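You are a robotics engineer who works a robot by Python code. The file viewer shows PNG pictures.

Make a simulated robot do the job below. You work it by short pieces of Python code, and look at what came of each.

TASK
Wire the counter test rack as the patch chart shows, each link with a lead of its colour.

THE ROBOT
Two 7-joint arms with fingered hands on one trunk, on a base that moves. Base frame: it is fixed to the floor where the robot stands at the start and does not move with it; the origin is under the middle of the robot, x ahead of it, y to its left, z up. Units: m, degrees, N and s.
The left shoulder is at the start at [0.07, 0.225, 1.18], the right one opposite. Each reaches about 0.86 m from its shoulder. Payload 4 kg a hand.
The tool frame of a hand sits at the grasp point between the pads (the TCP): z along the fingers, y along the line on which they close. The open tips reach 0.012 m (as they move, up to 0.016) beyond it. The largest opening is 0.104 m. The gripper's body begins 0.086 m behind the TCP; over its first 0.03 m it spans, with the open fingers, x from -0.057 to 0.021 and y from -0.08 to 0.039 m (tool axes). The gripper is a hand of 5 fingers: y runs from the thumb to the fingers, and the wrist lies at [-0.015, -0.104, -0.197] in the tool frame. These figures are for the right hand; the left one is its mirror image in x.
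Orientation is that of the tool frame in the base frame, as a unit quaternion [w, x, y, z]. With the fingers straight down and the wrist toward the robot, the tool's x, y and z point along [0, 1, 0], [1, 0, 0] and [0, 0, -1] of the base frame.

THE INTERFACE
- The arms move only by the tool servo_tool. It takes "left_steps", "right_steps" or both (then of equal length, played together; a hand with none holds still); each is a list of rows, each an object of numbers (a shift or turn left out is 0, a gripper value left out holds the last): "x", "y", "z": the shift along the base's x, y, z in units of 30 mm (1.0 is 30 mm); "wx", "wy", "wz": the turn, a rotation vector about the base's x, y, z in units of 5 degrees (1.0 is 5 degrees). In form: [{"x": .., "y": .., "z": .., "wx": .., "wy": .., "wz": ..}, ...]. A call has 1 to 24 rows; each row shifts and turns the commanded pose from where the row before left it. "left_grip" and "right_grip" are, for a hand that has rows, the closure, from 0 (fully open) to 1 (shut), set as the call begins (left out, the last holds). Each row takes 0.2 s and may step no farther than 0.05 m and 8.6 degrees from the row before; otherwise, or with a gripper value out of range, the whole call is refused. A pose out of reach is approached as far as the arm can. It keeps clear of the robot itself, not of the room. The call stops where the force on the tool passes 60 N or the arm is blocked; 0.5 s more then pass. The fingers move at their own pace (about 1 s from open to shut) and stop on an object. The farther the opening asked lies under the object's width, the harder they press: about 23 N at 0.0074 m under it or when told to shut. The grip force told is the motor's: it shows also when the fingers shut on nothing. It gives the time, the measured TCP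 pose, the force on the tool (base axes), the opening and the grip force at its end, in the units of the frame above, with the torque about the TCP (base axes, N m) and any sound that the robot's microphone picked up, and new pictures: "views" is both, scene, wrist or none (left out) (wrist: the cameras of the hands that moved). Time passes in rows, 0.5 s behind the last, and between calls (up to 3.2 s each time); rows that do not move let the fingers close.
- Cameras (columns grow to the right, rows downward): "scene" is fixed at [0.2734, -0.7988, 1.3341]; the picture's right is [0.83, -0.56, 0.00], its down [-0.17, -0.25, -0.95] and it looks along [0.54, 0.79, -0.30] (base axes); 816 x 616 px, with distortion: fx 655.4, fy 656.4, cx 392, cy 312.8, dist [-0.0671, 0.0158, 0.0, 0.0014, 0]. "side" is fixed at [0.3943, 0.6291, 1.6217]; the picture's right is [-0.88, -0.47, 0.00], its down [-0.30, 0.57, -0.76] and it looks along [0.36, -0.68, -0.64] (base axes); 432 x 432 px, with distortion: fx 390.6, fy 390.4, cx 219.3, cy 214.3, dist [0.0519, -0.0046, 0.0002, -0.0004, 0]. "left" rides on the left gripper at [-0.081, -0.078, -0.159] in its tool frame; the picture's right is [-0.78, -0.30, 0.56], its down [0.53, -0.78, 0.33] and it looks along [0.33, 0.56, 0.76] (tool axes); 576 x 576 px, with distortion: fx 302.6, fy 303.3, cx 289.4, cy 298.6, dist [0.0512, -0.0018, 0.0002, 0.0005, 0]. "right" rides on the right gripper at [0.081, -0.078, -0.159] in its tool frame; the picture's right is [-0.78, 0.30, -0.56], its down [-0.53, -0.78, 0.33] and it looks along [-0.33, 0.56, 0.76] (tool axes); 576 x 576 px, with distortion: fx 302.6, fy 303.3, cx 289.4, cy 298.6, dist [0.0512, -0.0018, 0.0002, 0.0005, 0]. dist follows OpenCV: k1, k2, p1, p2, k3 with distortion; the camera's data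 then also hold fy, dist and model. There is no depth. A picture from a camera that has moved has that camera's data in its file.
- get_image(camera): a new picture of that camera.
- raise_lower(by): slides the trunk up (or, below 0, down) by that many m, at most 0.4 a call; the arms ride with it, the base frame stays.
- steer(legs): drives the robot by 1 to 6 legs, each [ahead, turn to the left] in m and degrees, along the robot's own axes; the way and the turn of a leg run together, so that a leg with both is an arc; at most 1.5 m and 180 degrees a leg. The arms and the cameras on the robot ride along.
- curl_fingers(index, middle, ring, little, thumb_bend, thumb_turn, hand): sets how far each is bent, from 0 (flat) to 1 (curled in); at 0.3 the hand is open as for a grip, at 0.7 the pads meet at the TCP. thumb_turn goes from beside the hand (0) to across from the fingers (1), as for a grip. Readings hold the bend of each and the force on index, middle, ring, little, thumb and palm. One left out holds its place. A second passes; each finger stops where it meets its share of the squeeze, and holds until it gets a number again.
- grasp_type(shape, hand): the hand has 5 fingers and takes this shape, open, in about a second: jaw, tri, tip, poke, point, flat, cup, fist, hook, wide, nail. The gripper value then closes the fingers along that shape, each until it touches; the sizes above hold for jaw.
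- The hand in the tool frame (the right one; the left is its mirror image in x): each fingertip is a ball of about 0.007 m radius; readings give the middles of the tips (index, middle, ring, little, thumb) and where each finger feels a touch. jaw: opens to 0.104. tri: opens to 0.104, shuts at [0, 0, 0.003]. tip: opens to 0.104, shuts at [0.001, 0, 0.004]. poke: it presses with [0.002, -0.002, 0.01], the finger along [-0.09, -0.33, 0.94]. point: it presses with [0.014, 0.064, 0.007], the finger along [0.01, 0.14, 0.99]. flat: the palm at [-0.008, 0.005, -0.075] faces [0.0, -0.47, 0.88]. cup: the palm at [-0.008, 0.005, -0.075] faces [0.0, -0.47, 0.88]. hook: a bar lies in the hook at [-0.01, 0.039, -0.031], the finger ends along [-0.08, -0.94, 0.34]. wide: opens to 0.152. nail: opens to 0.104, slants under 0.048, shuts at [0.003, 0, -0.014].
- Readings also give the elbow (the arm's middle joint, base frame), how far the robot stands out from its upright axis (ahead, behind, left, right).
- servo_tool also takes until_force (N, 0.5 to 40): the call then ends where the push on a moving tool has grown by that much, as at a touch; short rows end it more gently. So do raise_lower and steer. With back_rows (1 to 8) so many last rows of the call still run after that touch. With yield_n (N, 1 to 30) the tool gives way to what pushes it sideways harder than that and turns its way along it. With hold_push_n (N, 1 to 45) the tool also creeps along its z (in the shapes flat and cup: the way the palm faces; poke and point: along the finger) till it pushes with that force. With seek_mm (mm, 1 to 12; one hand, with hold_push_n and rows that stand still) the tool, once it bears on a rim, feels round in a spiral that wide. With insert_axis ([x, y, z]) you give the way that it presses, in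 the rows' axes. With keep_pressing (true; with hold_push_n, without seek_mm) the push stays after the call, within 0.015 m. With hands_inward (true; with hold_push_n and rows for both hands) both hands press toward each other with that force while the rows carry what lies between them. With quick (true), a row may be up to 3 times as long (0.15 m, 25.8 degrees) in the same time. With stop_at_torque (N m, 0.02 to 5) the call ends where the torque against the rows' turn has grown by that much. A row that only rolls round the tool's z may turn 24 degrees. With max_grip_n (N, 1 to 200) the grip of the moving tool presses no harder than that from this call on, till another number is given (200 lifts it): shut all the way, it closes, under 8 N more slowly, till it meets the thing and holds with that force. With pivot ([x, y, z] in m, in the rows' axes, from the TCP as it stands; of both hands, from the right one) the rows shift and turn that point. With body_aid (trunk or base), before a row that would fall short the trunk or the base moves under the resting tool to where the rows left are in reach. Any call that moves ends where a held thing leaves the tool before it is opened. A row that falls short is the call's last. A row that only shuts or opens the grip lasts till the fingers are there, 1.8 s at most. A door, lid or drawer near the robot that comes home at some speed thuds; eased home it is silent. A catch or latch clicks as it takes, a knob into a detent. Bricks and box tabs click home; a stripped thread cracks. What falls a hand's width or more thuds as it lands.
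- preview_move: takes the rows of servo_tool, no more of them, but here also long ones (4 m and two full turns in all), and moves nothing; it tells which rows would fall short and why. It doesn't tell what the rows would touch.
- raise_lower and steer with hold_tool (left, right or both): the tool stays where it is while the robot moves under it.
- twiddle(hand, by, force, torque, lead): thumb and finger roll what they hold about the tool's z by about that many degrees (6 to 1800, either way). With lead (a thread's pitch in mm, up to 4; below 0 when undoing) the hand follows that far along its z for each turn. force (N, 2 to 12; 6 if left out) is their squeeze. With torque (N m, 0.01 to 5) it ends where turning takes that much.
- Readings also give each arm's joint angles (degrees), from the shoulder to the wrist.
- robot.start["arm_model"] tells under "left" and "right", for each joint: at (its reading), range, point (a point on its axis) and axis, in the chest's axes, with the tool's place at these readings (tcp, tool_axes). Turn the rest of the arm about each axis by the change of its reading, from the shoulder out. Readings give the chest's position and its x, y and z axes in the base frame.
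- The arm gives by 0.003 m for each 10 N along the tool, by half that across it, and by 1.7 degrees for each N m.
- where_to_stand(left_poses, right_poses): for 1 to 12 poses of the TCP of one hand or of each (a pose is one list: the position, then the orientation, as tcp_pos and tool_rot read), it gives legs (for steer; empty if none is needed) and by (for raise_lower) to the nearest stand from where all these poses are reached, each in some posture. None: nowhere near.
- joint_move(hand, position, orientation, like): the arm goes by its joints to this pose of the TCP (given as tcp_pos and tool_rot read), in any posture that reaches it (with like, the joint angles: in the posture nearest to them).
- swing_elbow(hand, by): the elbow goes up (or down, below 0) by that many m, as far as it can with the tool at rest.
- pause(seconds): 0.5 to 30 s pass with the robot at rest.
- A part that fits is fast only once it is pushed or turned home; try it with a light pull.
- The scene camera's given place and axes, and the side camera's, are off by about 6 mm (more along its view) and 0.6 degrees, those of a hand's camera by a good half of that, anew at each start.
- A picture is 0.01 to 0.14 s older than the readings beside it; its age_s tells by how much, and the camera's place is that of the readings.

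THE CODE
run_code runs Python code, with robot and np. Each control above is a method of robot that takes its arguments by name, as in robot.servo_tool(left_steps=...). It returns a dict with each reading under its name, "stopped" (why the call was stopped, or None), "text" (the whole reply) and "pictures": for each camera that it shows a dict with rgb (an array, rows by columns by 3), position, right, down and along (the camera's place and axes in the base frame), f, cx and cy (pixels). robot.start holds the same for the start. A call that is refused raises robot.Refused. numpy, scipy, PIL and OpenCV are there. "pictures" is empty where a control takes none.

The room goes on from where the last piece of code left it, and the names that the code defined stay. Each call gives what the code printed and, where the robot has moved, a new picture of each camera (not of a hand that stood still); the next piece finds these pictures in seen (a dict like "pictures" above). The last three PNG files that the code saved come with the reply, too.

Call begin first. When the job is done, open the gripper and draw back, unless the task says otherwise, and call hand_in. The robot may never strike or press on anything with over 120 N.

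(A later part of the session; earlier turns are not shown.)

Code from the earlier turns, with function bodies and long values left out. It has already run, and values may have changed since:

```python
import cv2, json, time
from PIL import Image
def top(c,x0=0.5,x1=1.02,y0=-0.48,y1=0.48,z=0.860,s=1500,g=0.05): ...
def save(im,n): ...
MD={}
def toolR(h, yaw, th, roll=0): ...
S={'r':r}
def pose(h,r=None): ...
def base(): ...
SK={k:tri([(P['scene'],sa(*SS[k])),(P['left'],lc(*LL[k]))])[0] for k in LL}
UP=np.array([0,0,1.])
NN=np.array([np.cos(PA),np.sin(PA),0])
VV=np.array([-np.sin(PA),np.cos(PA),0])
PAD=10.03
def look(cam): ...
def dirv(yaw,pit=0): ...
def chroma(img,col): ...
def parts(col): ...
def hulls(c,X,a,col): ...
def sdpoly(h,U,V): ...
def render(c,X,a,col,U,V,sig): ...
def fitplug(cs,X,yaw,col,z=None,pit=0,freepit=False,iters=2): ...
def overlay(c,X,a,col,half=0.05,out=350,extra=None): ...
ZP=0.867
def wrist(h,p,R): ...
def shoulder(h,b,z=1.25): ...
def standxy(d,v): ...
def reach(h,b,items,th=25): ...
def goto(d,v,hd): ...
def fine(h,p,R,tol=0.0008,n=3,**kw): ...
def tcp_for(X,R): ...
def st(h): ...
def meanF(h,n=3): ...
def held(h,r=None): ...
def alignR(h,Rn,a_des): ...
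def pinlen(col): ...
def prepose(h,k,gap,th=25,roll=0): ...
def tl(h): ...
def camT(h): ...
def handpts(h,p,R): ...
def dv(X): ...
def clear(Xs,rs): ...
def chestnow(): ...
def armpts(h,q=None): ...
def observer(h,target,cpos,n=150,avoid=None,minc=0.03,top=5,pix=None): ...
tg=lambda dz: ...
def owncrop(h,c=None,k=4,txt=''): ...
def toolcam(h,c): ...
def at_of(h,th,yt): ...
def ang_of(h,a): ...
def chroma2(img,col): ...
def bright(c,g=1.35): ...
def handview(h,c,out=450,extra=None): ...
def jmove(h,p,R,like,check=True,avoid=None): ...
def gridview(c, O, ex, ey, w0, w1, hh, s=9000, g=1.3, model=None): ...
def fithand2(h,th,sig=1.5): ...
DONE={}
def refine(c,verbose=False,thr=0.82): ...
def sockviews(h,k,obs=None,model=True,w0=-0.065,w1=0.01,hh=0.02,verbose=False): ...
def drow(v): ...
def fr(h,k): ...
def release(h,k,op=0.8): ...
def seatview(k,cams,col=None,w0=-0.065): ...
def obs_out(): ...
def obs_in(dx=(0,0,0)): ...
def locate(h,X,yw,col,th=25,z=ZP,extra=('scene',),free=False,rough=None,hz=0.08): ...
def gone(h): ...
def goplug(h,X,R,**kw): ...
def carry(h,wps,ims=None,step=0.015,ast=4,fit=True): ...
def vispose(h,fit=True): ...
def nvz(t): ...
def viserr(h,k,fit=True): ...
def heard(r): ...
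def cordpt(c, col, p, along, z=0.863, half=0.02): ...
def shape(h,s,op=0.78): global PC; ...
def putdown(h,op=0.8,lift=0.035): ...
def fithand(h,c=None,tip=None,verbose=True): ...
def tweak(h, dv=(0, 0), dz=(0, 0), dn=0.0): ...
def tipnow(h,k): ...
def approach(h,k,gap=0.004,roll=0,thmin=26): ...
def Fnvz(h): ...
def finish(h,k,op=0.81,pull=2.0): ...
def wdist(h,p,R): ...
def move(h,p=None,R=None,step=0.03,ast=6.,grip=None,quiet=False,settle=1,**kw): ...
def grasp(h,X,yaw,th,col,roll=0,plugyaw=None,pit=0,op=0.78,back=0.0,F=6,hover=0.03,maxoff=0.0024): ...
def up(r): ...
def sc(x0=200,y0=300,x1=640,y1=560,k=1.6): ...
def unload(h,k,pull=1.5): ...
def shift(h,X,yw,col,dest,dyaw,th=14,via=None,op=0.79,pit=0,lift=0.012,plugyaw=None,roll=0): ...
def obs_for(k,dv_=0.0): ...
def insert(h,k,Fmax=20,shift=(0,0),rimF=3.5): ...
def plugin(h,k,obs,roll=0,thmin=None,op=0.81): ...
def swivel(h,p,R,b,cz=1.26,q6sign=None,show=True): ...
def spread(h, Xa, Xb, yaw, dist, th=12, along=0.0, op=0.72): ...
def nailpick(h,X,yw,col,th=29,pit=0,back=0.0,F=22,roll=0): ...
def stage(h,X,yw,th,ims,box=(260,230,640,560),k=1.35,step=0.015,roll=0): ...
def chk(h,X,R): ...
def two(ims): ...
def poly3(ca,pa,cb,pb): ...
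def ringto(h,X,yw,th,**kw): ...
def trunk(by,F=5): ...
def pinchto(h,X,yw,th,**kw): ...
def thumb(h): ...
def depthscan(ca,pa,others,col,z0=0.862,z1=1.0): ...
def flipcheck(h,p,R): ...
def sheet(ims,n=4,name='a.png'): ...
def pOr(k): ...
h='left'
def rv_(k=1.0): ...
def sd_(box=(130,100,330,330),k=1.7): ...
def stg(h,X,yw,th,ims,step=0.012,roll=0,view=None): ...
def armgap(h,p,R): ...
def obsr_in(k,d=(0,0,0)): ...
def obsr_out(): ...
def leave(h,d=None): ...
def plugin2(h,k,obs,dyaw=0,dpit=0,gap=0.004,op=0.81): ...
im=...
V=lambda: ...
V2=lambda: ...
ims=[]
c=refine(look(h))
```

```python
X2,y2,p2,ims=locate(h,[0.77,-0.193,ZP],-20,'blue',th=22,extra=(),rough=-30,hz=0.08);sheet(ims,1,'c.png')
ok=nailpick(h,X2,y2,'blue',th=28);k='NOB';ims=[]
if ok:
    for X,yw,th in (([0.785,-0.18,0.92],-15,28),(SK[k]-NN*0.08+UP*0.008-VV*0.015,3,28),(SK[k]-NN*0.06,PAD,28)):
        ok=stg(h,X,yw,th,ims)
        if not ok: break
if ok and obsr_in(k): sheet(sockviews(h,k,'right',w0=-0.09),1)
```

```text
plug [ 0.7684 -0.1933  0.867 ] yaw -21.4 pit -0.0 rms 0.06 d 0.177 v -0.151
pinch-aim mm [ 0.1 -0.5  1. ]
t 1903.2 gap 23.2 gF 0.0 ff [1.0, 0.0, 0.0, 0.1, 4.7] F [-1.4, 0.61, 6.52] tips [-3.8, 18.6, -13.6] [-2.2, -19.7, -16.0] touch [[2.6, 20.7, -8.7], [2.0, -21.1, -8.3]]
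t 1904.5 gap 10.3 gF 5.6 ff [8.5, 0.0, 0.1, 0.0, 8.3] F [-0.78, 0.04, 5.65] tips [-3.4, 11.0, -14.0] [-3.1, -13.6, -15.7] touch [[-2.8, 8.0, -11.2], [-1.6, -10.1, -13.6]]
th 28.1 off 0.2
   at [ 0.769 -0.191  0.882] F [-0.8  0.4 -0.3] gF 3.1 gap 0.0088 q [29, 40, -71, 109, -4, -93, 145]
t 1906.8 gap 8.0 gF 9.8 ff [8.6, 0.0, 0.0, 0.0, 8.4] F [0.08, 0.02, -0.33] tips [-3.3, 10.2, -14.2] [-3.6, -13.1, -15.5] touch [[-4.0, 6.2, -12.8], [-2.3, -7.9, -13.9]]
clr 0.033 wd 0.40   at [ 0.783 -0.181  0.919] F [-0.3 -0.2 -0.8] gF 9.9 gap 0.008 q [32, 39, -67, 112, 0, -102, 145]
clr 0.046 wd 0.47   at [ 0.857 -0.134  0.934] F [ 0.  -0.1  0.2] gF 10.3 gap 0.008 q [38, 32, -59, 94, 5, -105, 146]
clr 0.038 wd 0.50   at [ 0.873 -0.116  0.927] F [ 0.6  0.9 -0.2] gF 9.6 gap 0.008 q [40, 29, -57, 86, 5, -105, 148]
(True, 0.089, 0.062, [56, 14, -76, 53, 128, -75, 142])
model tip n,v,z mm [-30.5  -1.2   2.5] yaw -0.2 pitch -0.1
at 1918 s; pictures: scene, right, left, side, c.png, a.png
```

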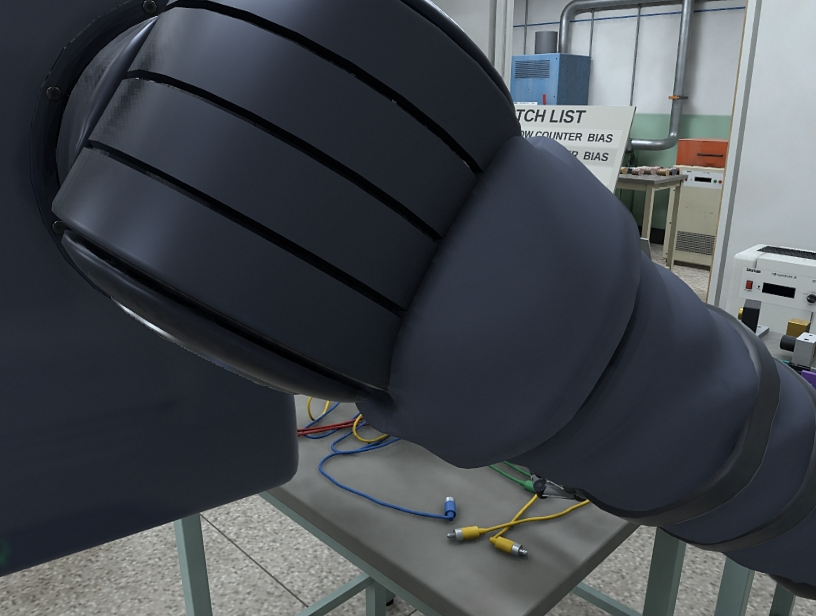

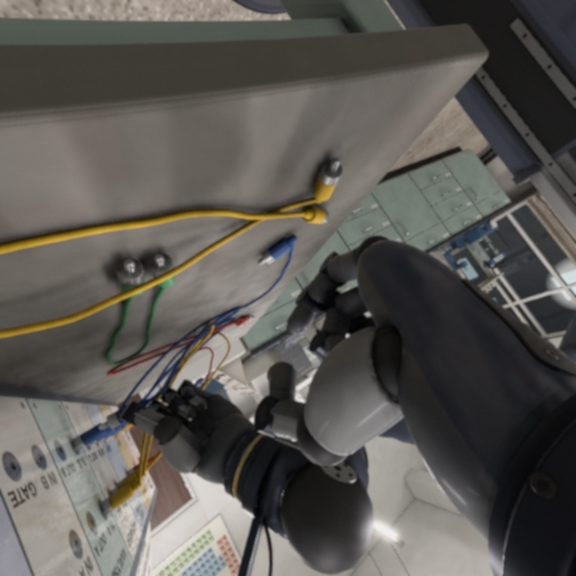

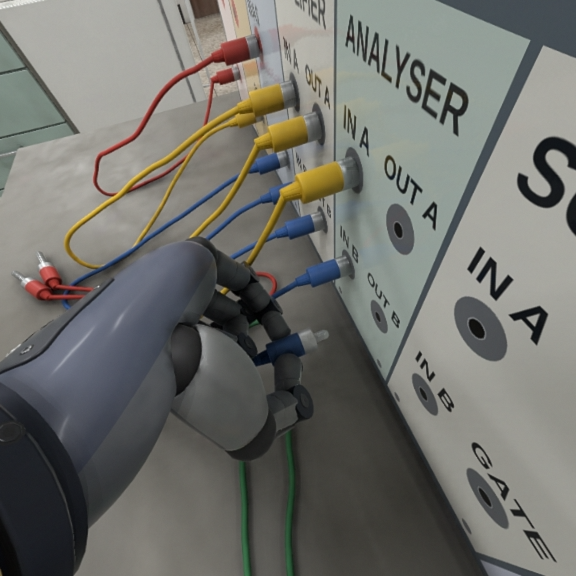

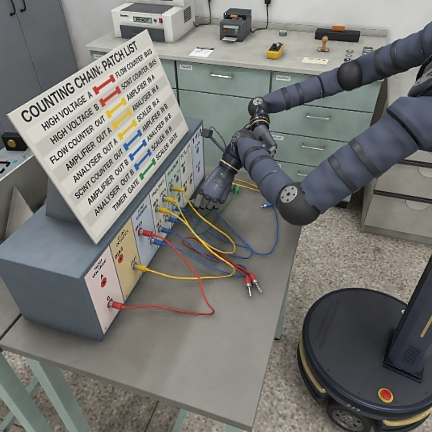

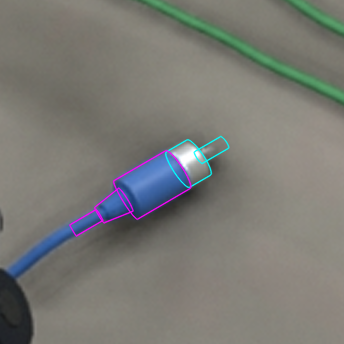

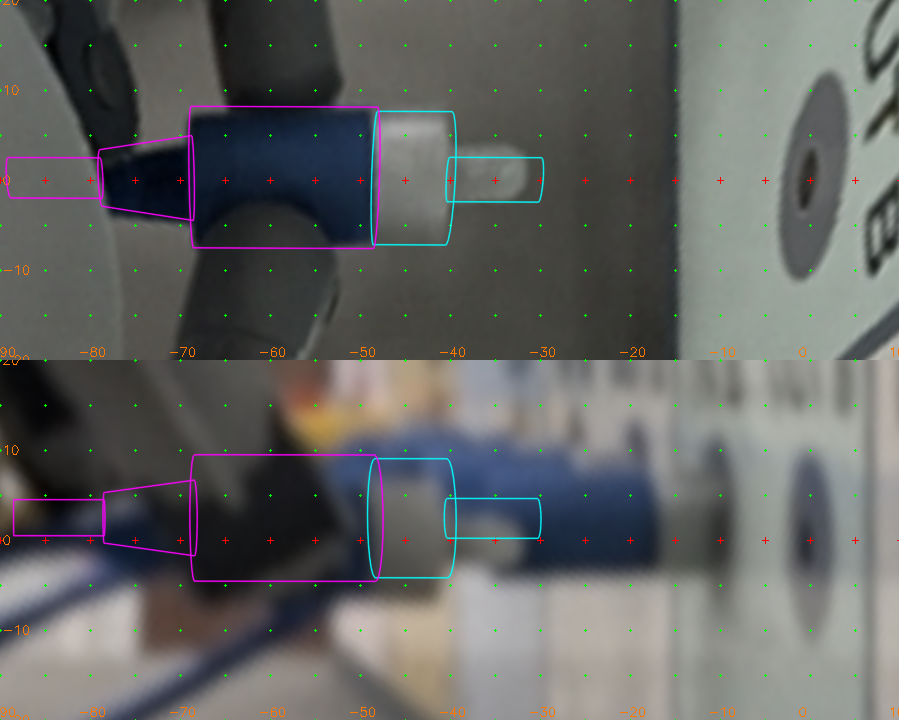

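```python
tweak(h,dv=(1.0,-0.8),dz=(-2.2,-1.5),dn=-1.0)
ok=plugin2(h,k,'right',op=0.82);print(ok,DONE,S['r']['left_joint angles'])
```

```text
now th 29.0 yt 2.8 off 2.0 y -0.3
seated clearances [0, 2, 19, 39, 57, 57, 27, 75, 24, 34, 46, 78, 14]
model tip n,v,z mm [-2.3 -0.6  1.3] yaw -0.2 pitch 0.0
rim? [-7.8  1.5 -0. ] -3.2(-0.3,0.1)/-0.4 -3.1(-0.8,0.3)/0.1 -1.8(0.5,-0.4)/0.8 -0.3(1.3,1.1)/1.9 0.9(1.2,-1.4)/2.6 2.7(0.5,0.4)/3.5 2.6(0.1,1.3)/5.4 2.5(0.7,-0.0)/7.8
t 1928.3 gap 6.7 gF 22.0 ff [21.2, 0.0, 0.0, 0.1, 18.6] F [-7.99, 0.14, -0.01] tips [-2.8, 10.0, -13.4] [-2.2, -11.4, -16.1] touch [[-4.4, 6.7, -11.9], [-2.4, -7.7, -13.1]]
model tip n,v,z mm [ 2.5  0.7 -0. ] yaw -0.2 pitch 0.1
False {'AIB': 'blue', 'SO': 'blue', 'AIA': 'yellow', 'FO': 'yellow', 'SB': 'red', 'HVB': 'red', 'AOB': 'blue', 'NIB': 'blue', 'AOA': 'yellow', 'NIA': 'yellow'} [43.4, 27.8, -58.3, 78.3, 5.2, -98.5, 145.4]
at 1928 s; pictures: scene, left, side, a.png
```

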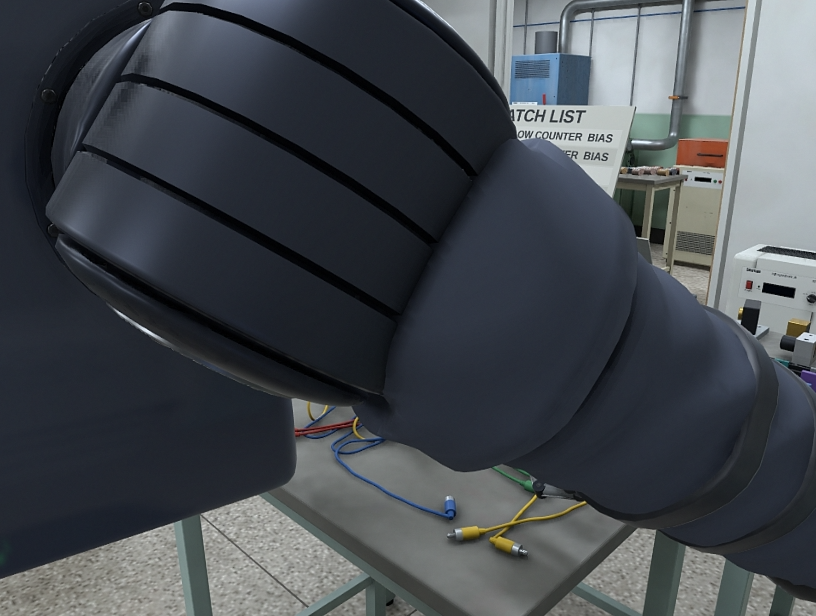

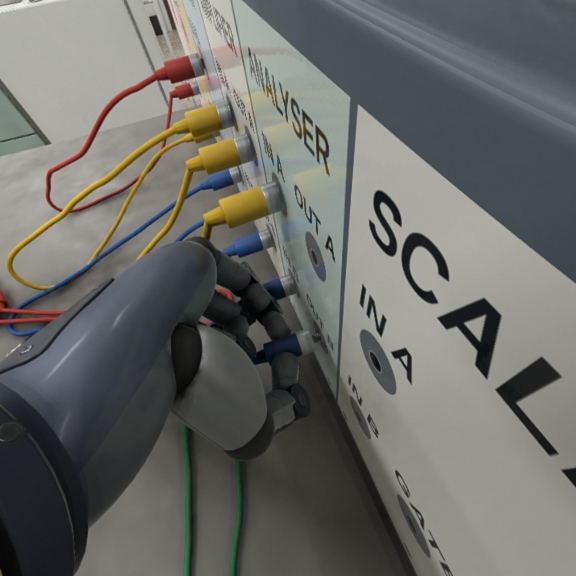

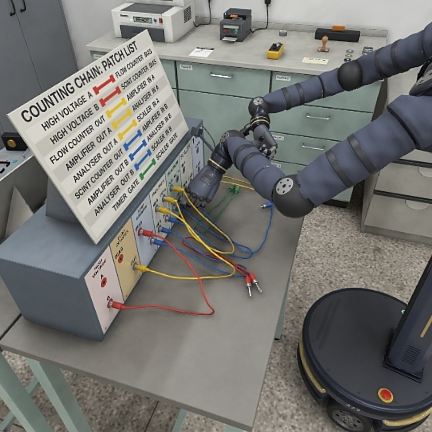

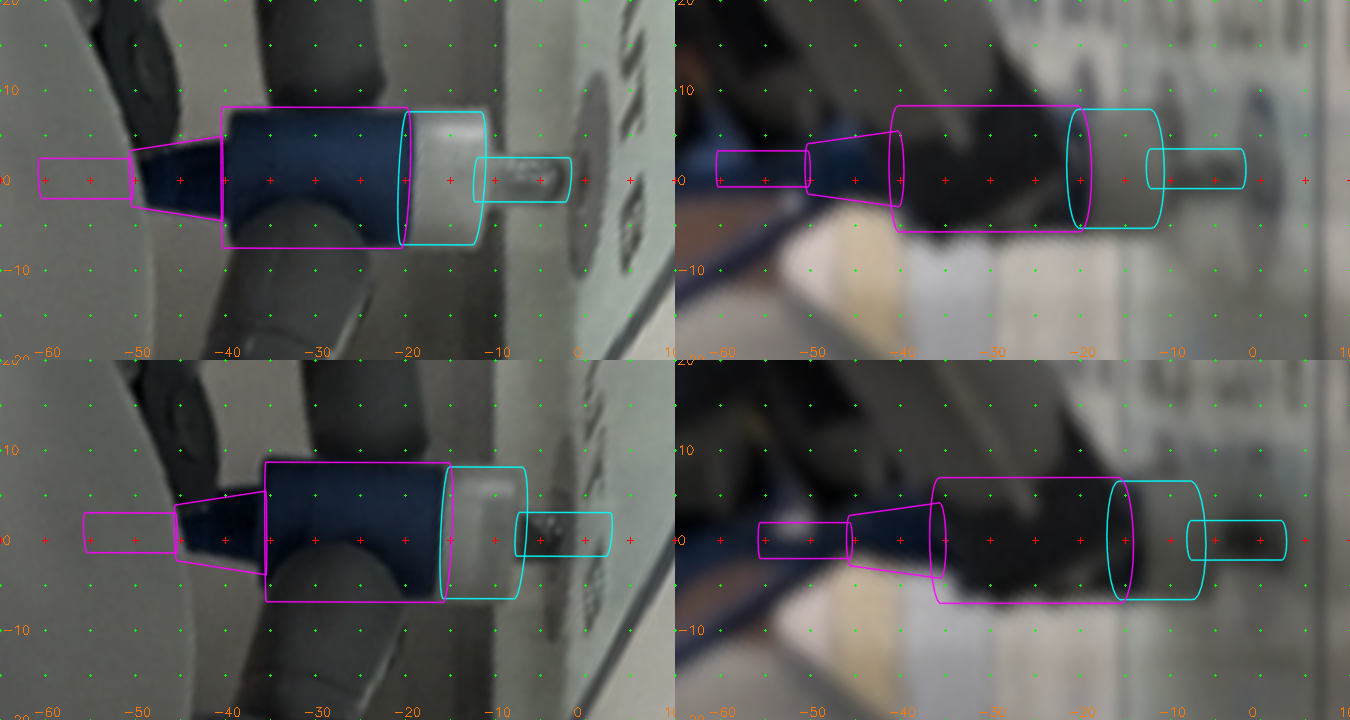

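```python
import inspect
print(h,k)
ok=insert(h,k,rimF=12)
print(ok)
```

```text
left NOB
   >> heard: snap
2.5(0.7,-0.0)/7.8 2.8(0.9,0.1)/7.9 5.8(1.1,-0.6)/10.0 6.3(1.1,-0.8)/11.3 [8.3/10.7] [9.9/11.0] [10.3/13.8]
snap True F [-13.8   1.7  -0.1]
True
at 1934 s; pictures: scene, left, side
```

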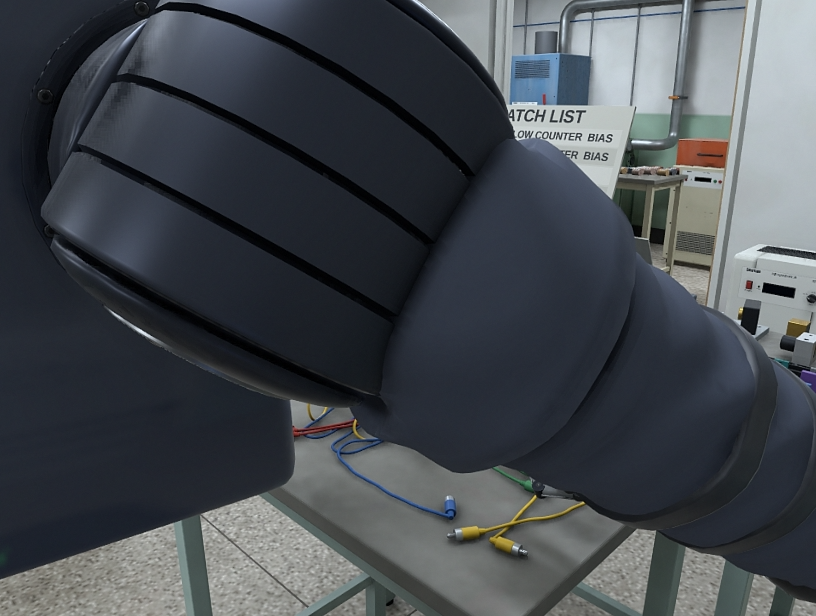

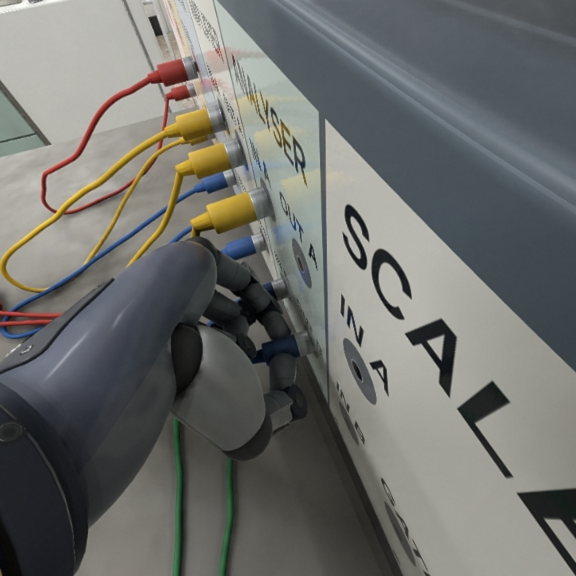

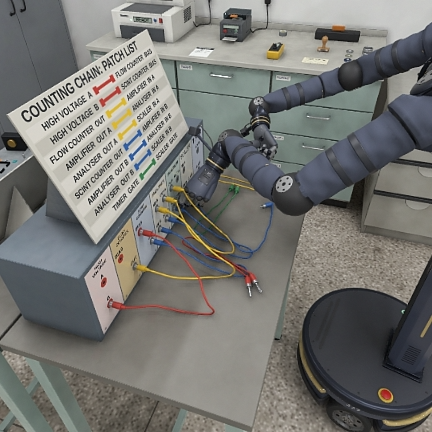

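```python
print(finish(h,k,op=0.82))
sheet(seatview(k,['left','right']),1)
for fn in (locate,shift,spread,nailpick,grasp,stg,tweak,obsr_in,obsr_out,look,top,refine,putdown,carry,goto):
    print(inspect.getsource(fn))
```

```text
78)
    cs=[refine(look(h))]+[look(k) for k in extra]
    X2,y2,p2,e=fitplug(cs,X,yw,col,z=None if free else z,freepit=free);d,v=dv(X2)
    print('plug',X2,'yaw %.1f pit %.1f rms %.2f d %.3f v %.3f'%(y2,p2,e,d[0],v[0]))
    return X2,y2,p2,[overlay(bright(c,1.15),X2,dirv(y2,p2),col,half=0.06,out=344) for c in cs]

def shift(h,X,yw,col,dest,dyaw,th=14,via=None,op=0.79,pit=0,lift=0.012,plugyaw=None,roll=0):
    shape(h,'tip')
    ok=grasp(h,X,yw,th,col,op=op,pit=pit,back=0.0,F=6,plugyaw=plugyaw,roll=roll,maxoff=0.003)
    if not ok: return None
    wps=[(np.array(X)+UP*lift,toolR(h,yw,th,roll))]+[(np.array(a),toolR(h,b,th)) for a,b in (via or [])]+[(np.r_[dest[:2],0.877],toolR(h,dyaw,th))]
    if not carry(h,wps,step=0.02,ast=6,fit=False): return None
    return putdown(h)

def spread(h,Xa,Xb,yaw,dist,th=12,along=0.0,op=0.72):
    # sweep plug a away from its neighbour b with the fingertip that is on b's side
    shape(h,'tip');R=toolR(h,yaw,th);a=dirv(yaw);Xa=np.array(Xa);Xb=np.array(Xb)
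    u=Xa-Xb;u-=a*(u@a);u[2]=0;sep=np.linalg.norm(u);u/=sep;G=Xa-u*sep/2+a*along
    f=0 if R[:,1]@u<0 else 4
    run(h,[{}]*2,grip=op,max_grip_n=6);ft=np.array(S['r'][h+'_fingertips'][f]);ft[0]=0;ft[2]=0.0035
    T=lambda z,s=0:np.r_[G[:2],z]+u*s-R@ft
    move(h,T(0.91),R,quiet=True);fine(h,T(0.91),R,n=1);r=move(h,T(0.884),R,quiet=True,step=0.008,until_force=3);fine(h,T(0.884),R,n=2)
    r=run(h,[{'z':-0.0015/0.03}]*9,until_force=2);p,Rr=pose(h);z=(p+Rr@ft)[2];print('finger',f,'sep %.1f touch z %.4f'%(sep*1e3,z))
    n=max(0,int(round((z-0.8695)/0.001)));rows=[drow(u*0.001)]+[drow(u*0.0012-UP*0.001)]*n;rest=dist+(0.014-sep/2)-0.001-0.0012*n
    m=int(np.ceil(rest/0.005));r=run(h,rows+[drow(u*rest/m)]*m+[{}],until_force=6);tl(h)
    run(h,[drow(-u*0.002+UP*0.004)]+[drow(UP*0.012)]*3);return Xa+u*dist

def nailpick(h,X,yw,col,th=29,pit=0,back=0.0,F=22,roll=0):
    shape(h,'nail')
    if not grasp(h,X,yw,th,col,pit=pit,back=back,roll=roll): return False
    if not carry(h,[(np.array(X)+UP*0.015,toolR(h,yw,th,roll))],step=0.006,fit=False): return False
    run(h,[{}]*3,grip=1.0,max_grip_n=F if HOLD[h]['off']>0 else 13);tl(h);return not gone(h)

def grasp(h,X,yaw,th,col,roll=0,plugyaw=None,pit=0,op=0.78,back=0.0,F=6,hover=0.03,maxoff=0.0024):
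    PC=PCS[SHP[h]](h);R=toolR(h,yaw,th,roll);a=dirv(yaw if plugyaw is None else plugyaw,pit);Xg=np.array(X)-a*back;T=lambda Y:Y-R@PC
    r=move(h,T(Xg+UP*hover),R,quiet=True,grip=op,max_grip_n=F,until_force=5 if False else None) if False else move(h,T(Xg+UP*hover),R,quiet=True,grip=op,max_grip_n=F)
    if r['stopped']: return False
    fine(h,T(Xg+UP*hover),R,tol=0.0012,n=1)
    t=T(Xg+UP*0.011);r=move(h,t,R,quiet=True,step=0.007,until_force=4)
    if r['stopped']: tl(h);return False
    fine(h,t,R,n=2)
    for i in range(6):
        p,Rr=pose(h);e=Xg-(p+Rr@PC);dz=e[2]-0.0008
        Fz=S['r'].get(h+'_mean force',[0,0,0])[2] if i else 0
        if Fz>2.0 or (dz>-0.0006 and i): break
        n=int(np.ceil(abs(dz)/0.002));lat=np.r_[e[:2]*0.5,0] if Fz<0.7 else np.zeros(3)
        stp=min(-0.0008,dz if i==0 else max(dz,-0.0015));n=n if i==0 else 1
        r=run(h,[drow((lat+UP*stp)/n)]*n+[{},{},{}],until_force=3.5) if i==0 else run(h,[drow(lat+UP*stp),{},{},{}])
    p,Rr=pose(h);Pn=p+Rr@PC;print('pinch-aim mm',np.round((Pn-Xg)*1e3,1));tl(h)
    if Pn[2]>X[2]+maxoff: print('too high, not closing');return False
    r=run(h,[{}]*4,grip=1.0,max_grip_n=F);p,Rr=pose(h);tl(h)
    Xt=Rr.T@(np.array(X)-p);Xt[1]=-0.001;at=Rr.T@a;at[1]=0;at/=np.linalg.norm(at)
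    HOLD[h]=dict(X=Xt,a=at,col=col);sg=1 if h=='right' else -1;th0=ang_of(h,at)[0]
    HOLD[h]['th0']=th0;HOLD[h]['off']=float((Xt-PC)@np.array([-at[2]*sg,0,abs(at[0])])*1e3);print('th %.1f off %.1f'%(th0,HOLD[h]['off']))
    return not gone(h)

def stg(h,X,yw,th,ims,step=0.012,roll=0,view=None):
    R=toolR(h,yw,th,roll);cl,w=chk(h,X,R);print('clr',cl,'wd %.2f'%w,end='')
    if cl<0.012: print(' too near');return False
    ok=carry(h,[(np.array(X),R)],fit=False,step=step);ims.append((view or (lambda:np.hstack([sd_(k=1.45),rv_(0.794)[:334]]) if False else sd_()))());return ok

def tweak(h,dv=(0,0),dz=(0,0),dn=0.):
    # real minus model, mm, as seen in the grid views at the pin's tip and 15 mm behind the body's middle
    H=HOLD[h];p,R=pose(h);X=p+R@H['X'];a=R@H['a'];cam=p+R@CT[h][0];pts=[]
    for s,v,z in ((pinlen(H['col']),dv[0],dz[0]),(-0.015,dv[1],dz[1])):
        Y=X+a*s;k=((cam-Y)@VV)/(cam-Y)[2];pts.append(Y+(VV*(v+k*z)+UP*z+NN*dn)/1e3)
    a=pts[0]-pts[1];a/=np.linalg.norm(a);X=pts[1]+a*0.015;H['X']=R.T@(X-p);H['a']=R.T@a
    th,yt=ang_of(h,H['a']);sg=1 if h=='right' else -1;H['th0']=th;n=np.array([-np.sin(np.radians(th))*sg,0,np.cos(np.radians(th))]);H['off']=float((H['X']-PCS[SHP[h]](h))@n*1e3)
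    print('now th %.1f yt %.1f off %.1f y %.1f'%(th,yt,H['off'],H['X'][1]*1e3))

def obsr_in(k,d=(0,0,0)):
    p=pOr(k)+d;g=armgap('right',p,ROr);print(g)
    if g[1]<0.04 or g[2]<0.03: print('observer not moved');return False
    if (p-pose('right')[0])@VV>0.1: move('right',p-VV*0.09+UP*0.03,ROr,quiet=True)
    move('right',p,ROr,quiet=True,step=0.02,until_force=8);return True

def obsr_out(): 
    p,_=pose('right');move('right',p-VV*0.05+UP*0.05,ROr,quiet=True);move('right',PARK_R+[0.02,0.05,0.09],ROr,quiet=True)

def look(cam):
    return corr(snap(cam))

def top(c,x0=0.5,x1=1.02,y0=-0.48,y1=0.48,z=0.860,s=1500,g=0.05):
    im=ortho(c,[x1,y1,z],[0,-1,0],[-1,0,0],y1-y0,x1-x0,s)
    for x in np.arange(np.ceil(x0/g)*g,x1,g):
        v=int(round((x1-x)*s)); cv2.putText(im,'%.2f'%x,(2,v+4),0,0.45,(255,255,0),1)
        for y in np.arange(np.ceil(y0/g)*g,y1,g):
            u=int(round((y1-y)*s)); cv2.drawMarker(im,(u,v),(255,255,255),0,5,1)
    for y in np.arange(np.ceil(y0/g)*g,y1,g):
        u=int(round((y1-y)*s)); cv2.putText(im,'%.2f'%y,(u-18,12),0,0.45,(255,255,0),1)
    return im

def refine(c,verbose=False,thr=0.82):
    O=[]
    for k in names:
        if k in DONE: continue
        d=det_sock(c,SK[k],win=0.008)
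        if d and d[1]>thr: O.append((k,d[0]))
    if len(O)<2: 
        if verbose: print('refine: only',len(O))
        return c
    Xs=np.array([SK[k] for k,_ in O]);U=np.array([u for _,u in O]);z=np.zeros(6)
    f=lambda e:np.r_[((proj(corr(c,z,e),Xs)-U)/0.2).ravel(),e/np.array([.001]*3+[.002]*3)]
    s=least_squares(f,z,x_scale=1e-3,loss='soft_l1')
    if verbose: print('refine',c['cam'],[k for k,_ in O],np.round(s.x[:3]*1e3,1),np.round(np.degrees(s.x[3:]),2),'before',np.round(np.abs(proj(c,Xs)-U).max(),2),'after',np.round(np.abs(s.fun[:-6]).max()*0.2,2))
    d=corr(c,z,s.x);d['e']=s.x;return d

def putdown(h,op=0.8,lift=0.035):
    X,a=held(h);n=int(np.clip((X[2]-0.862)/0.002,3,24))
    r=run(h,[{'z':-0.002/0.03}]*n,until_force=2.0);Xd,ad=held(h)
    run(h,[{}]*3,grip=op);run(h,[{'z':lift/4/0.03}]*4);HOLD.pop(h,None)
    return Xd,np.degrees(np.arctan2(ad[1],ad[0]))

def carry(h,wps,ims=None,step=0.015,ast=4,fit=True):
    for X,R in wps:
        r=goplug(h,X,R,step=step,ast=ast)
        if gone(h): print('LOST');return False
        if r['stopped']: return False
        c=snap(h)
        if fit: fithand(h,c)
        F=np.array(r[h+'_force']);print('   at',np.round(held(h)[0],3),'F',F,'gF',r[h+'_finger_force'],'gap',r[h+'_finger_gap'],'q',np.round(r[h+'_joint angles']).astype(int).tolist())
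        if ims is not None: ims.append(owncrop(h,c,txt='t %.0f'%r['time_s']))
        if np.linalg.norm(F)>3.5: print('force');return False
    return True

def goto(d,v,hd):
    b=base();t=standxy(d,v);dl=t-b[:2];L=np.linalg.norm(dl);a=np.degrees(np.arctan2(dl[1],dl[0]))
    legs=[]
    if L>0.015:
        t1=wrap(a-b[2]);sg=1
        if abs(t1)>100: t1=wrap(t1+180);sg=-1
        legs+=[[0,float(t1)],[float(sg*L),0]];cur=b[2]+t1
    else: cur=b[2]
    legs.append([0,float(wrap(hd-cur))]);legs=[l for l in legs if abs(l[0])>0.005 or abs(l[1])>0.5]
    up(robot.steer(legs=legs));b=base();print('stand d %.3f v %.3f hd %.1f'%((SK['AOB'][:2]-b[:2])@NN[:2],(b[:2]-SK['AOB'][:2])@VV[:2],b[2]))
at 1946 s; pictures: scene, left, side, a.png
```

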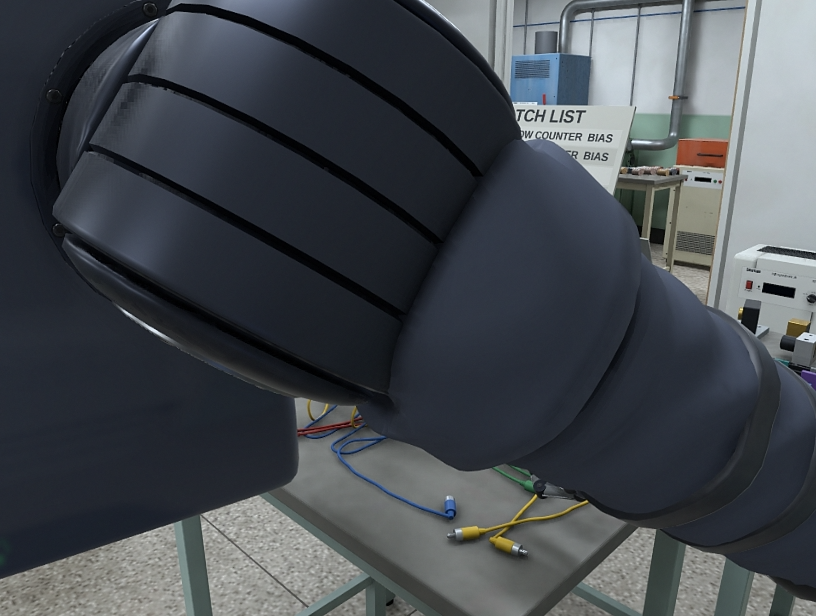

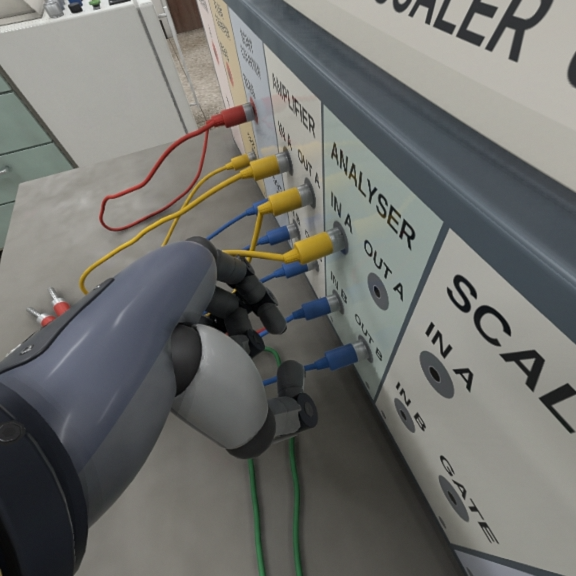

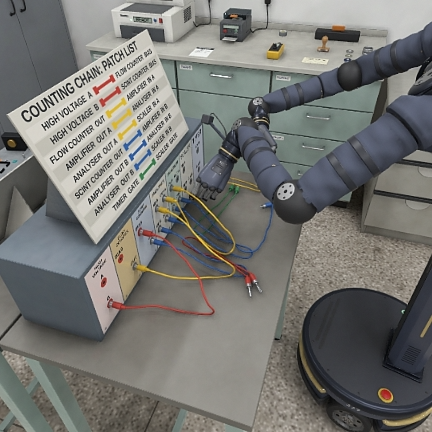

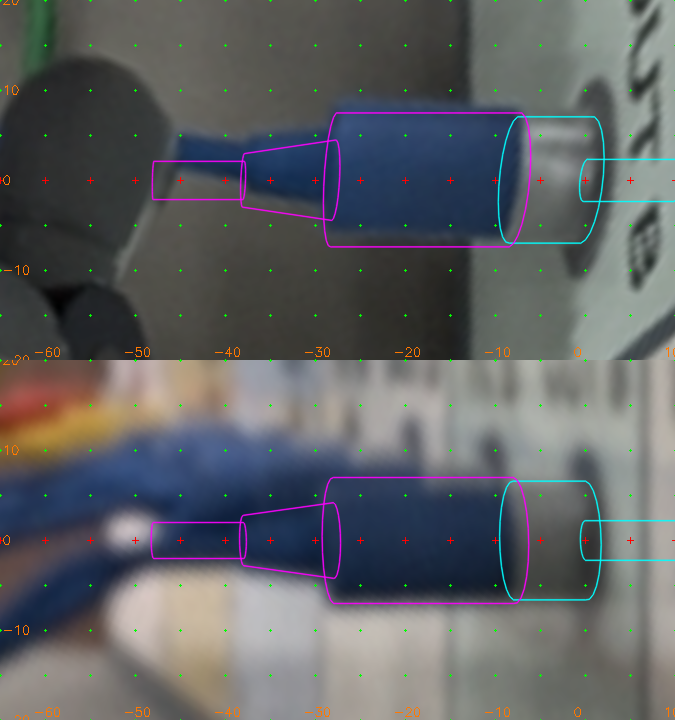

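```python
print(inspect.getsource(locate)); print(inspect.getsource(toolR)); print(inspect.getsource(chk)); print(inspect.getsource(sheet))
obsr_out(); leave(h)
p,R=pose(h);print(p)
move(h,p-NN*0.08+UP*0.08,R,until_force=4,quiet=True)
c=refine(look(h),True);im=top(c,0.55,1.02,-0.48,0.1,s=1700)
from PIL import Image
Image.fromarray(im).save('a.png');print(DONE)
```

```text
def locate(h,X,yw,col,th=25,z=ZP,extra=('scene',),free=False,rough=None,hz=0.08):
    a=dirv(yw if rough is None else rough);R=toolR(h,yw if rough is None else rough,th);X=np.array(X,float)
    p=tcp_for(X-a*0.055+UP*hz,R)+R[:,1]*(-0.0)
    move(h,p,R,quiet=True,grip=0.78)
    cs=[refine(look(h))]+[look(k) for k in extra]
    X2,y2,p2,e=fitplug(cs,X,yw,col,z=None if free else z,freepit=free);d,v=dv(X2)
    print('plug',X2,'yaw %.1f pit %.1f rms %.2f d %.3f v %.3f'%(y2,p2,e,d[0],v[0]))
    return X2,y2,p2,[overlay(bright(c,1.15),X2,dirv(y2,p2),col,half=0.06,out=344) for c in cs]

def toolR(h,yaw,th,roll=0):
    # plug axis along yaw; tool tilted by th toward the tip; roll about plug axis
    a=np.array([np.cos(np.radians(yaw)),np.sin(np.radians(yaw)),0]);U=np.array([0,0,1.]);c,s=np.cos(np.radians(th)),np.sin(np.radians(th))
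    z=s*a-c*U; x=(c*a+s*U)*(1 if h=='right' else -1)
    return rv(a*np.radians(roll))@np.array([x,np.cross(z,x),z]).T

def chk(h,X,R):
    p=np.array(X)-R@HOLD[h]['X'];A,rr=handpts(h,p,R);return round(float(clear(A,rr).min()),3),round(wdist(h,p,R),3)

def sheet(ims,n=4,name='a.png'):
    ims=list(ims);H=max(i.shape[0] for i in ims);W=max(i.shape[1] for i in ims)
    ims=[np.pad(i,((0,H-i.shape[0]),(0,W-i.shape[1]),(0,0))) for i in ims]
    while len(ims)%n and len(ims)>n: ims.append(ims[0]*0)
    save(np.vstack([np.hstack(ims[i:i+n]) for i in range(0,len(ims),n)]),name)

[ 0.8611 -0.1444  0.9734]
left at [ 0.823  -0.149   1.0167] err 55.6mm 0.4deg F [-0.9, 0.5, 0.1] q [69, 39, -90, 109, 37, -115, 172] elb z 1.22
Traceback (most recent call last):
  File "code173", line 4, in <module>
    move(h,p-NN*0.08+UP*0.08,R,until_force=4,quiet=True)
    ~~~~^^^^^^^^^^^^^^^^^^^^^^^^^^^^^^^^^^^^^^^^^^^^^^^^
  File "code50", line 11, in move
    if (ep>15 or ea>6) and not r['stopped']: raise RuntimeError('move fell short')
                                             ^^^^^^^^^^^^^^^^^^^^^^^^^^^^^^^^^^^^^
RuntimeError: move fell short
at 1955 s; pictures: scene, right, left, side
```

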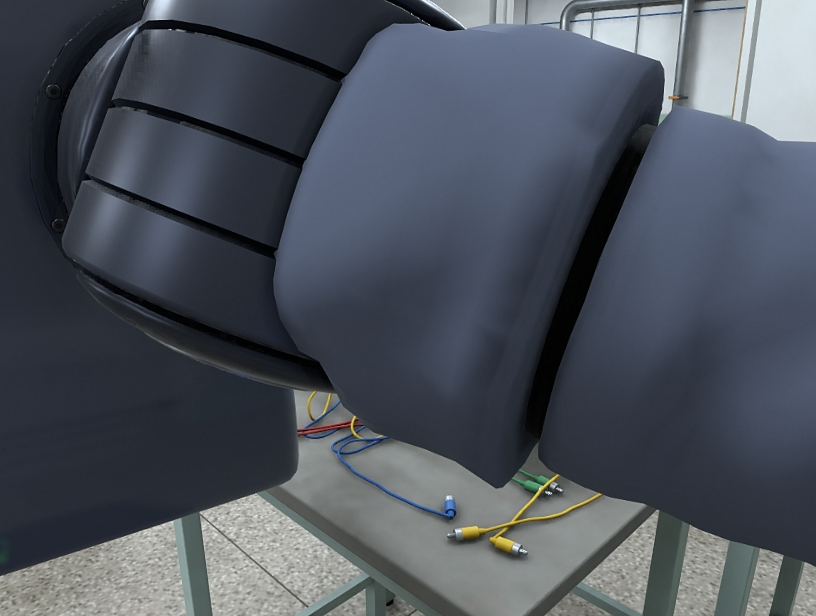

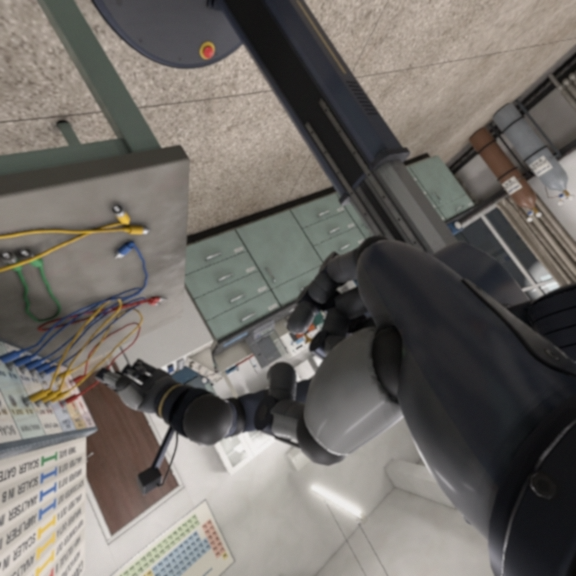

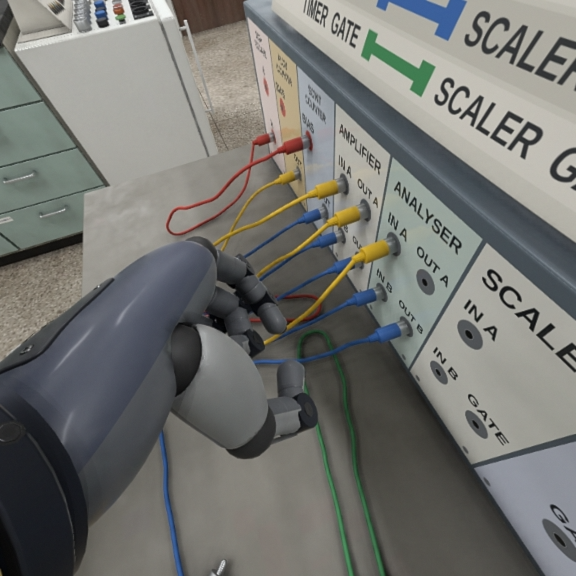

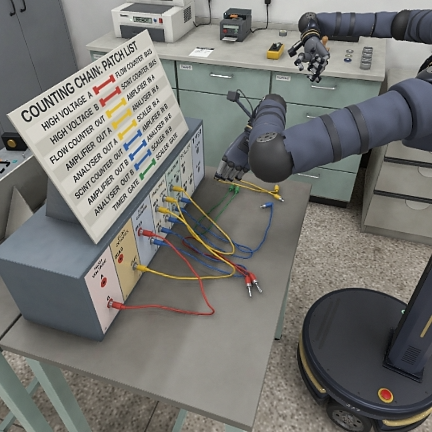

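```python
p,R=pose(h)
R2=toolR(h,-60,27)
move(h,[0.76,-0.20,1.0],R2,until_force=4)
c=refine(look(h),True);im=top(c,0.55,1.02,-0.48,0.1,s=1700)
save(im,'a.png');print(DONE)
```

```text
left at [ 0.7604 -0.2035  0.9981] err 4.0mm 0.4deg F [-0.9, -0.3, 0.0] q [72, 63, -104, 131, 15, -67, 130] elb z 1.26
refine left ['NOA', 'CIA', 'CIB', 'CG', 'TS', 'TG'] [-0.2  0.4 -0.2] [-0.   -0.01  0.04] before 0.75 after 0.08
{'AIB': 'blue', 'SO': 'blue', 'AIA': 'yellow', 'FO': 'yellow', 'SB': 'red', 'HVB': 'red', 'AOB': 'blue', 'NIB': 'blue', 'AOA': 'yellow', 'NIA': 'yellow', 'NOB': 'blue'}
at 1959 s; pictures: scene, left, side, a.png
```

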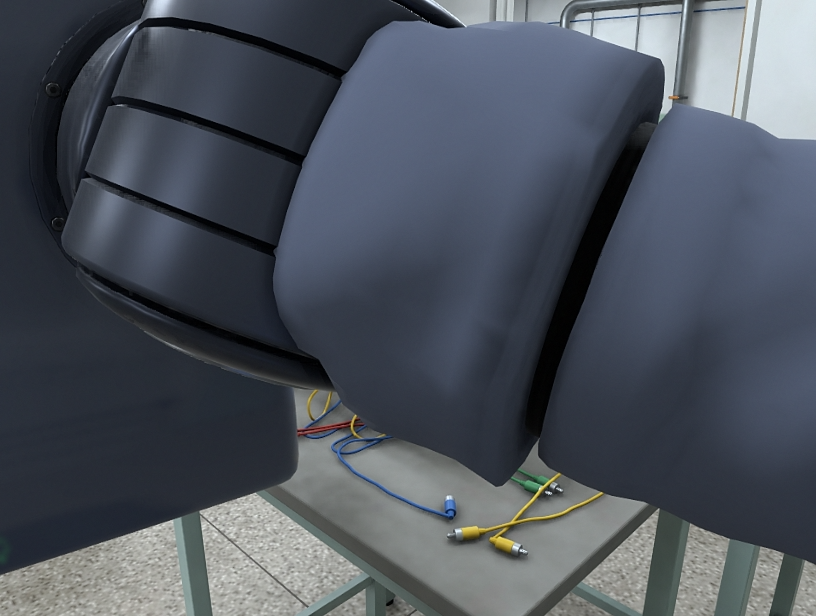

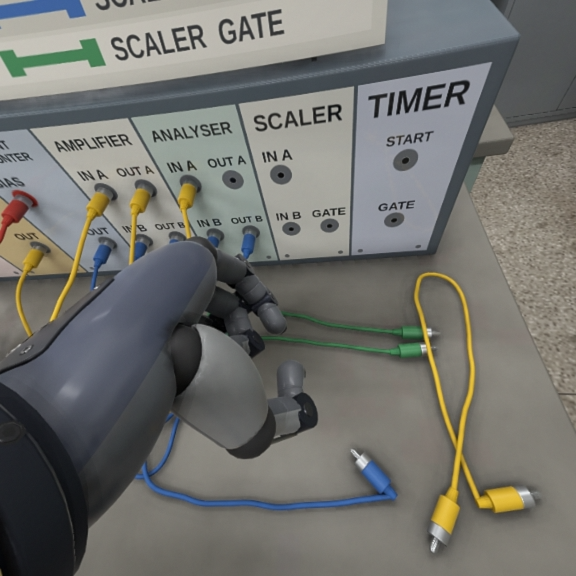

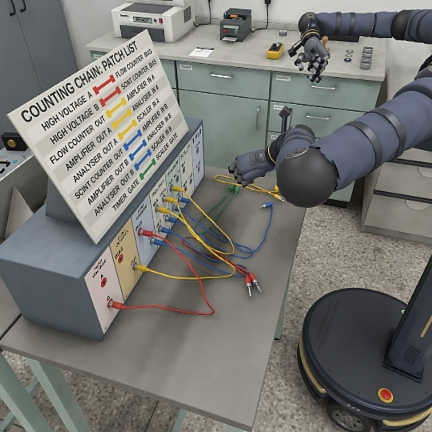

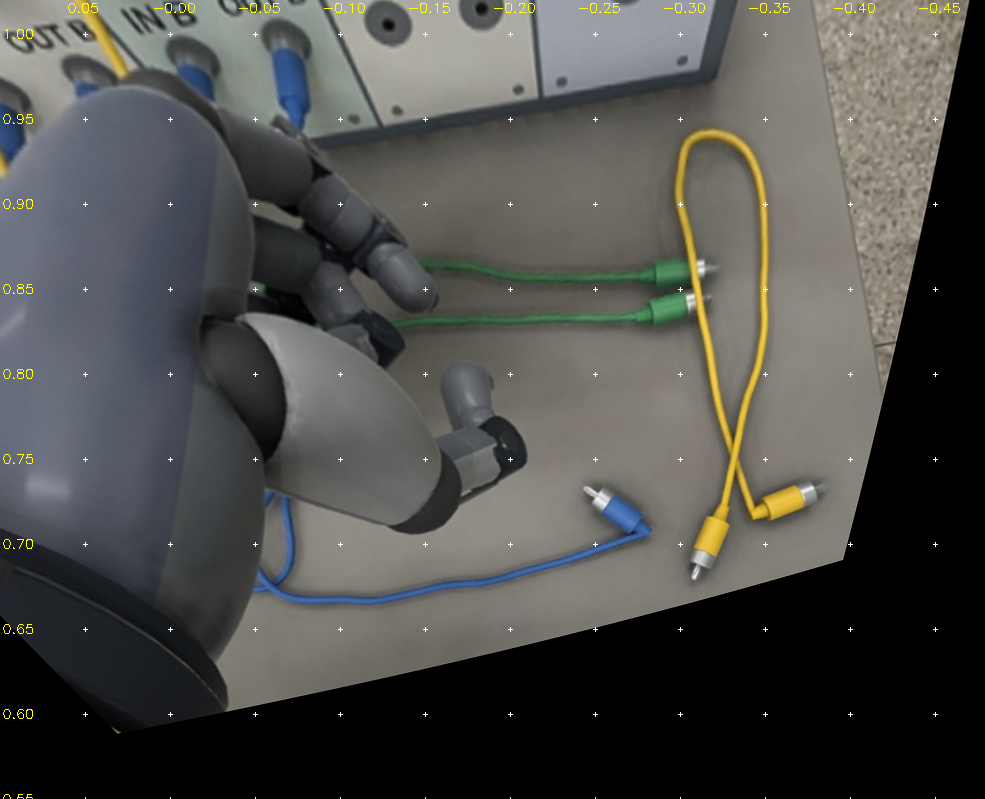

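```python
X,yw,pt,e=fitplug([c],[0.716,-0.265,ZP],52,'blue',z=ZP);print(X,yw,e)
Xb2,ywb2=X,yw
b=base();print(b)
for cz in (1.32,1.44):
  for yaw,th in ((52,27),(52,12),(-128,12),(-200,12),(-30,27)):
    R=toolR(h,yaw,th);p=tcp_for(X,R);print(cz,yaw,th);swivel(h,p,R,b,cz=cz,q6sign=-1)
print(MD[h]['rg'])
```

```text
[ 0.7169 -0.2653  0.867 ] 52.93331411773443 0.24587997416554874
[ 0.2836 -0.3924 -0.7   ]
1.32 52 27
      elb 1.15 [60, 8, -103, 72, 68, -111, -136]
      elb 1.15 [61, 8, -103, 72, 69, -111, -135]
      elb 1.16 [62, 8, -105, 72, 70, -110, -135]
      elb 1.16 [63, 8, -106, 72, 72, -109, -135]
      elb 1.17 [65, 7, -110, 72, 75, -107, -134]
1.32 52 12
      elb 1.14 [56, 14, -90, 74, 68, -111, -148]
      elb 1.14 [57, 14, -91, 74, 69, -111, -148]
      elb 1.15 [58, 14, -93, 74, 70, -110, -148]
      elb 1.16 [62, 13, -99, 74, 76, -106, -146]
      elb 1.19 [67, 12, -108, 74, 84, -100, -145]
1.32 -128 12
      elb 1.13 [29, 50, -65, 106, 49, -38, 18]
      elb 1.18 [48, 53, -90, 106, 44, -28, 35]
      elb 1.23 [67, 50, -115, 106, 31, -21, 59]
      elb 1.26 [78, 46, -130, 106, 12, -17, 86]
      elb 1.28 [84, 42, -138, 106, -3, -17, 106]
      elb 1.28 [85, 40, -140, 106, -8, -17, 112]
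1.32 -200 12
      elb 1.05 [27, 19, -31, 76, 68, -99, -78]
      elb 1.13 [47, 34, -72, 76, 98, -75, -75]
      elb 1.28 [85, 25, -139, 76, 158, -45, -101]
      elb 1.28 [86, 24, -141, 76, 161, -45, -103]
      elb 1.29 [87, 23, -143, 76, 163, -45, -104]
      elb 1.29 [88, 22, -145, 76, 166, -44, -106]
1.32 -30 27
      elb 1.02 [9, 25, -56, 111, -23, -92, 127]
      elb 1.06 [26, 32, -77, 111, -11, -97, 143]
      elb 1.11 [43, 33, -97, 111, 1, -98, 159]
      elb 1.15 [57, 29, -114, 111, 11, -97, 172]
      elb 1.19 [66, 25, -125, 111, 18, -94, -179]
      elb 1.21 [72, 21, -132, 111, 23, -92, -172]
1.44 52 27
      elb 1.16 [24, -14, -28, 40, -26, -104, -175]
      elb 1.16 [25, -13, -32, 40, -21, -105, -173]
      elb 1.18 [36, -4, -72, 40, 24, -105, -158]
      elb 1.20 [42, -3, -88, 40, 42, -101, -152]
      elb 1.21 [46, -3, -100, 40, 54, -98, -149]
      elb 1.22 [49, -4, -109, 40, 63, -95, -148]
1.44 52 12
      elb 1.16 [24, -12, -22, 45, -19, -107, 172]
      elb 1.17 [33, -2, -54, 45, 18, -107, -173]
      elb 1.19 [39, 2, -72, 45, 38, -103, -166]
      elb 1.21 [45, 3, -88, 45, 55, -98, -162]
      elb 1.23 [50, 2, -101, 45, 67, -94, -159]
      elb 1.24 [53, 1, -109, 45, 75, -90, -158]
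1.44 -128 12
      elb 1.22 [32, 41, -80, 83, 51, -19, 14]
      elb 1.25 [44, 41, -99, 83, 35, -12, 41]
      elb 1.27 [52, 40, -111, 83, 11, -10, 73]
      elb 1.28 [57, 38, -120, 83, -12, -10, 101]
      elb 1.29 [60, 36, -126, 83, -26, -11, 120]
      elb 1.30 [63, 34, -130, 83, -35, -12, 132]
1.44 -200 12
      elb 1.16 [28, -13, 30, 49, 0, -100, -120]
      elb 1.21 [41, 21, -70, 49, 95, -71, -94]
      elb 1.28 [62, 18, -126, 49, 149, -52, -107]
      elb 1.29 [65, 16, -135, 49, 161, -51, -112]
      elb 1.30 [67, 13, -145, 49, 173, -50, -117]
      elb 1.30 [67, 13, -145, 49, 173, -50, -117]
1.44 -30 27
      elb 1.12 [3, 17, -52, 86, -33, -71, 133]
      elb 1.15 [18, 25, -76, 87, -20, -79, 149]
      elb 1.18 [34, 25, -98, 87, -7, -83, 163]
      elb 1.21 [45, 22, -115, 87, 3, -83, 175]
      elb 1.24 [52, 18, -126, 87, 10, -82, -177]
      elb 1.25 [56, 15, -133, 87, 15, -81, -171]
[[ -66.  170.]
 [ -23.  147.]
 [-147.  147.]
 [   2.  144.]
 [-164.  164.]
 [-115.  115.]
 [-172.  172.]]
at 1959 s; pictures: none, as the robot has not moved
```

```python
for Xq,yaw in (([0.745,-0.235,0.877],-215),([0.745,-0.235,0.877],-205)):
    R=toolR(h,yaw,12);p=tcp_for(np.array(Xq),R);print(yaw);swivel(h,p,R,b,cz=1.32,q6sign=-1)
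shape(h,'tip')
X,yw,pt,ims=locate(h,Xb2,ywb2,'blue',th=12,extra=(),rough=-127);sheet(ims,2)
```

```text
-215
      elb 1.09 [39, 21, -41, 65, 74, -103, -93]
      elb 1.09 [39, 22, -43, 65, 75, -102, -93]
      elb 1.28 [85, 20, -141, 65, 158, -61, -113]
      elb 1.28 [86, 20, -142, 65, 159, -61, -114]
      elb 1.28 [86, 20, -142, 65, 159, -61, -114]
      elb 1.29 [87, 18, -145, 65, 163, -60, -116]
-205
      elb 1.07 [34, 20, -33, 68, 70, -102, -86]
      elb 1.14 [50, 32, -69, 68, 98, -83, -84]
      elb 1.28 [86, 24, -141, 68, 160, -55, -108]
      elb 1.28 [86, 23, -141, 68, 161, -55, -108]
      elb 1.29 [86, 23, -142, 68, 162, -55, -109]
      elb 1.29 [87, 22, -145, 68, 166, -54, -111]
plug [ 0.7173 -0.2652  0.867 ] yaw 52.9 pit 0.0 rms 0.25 d 0.239 v -0.213
at 1965 s; pictures: scene, left, side, a.png
```

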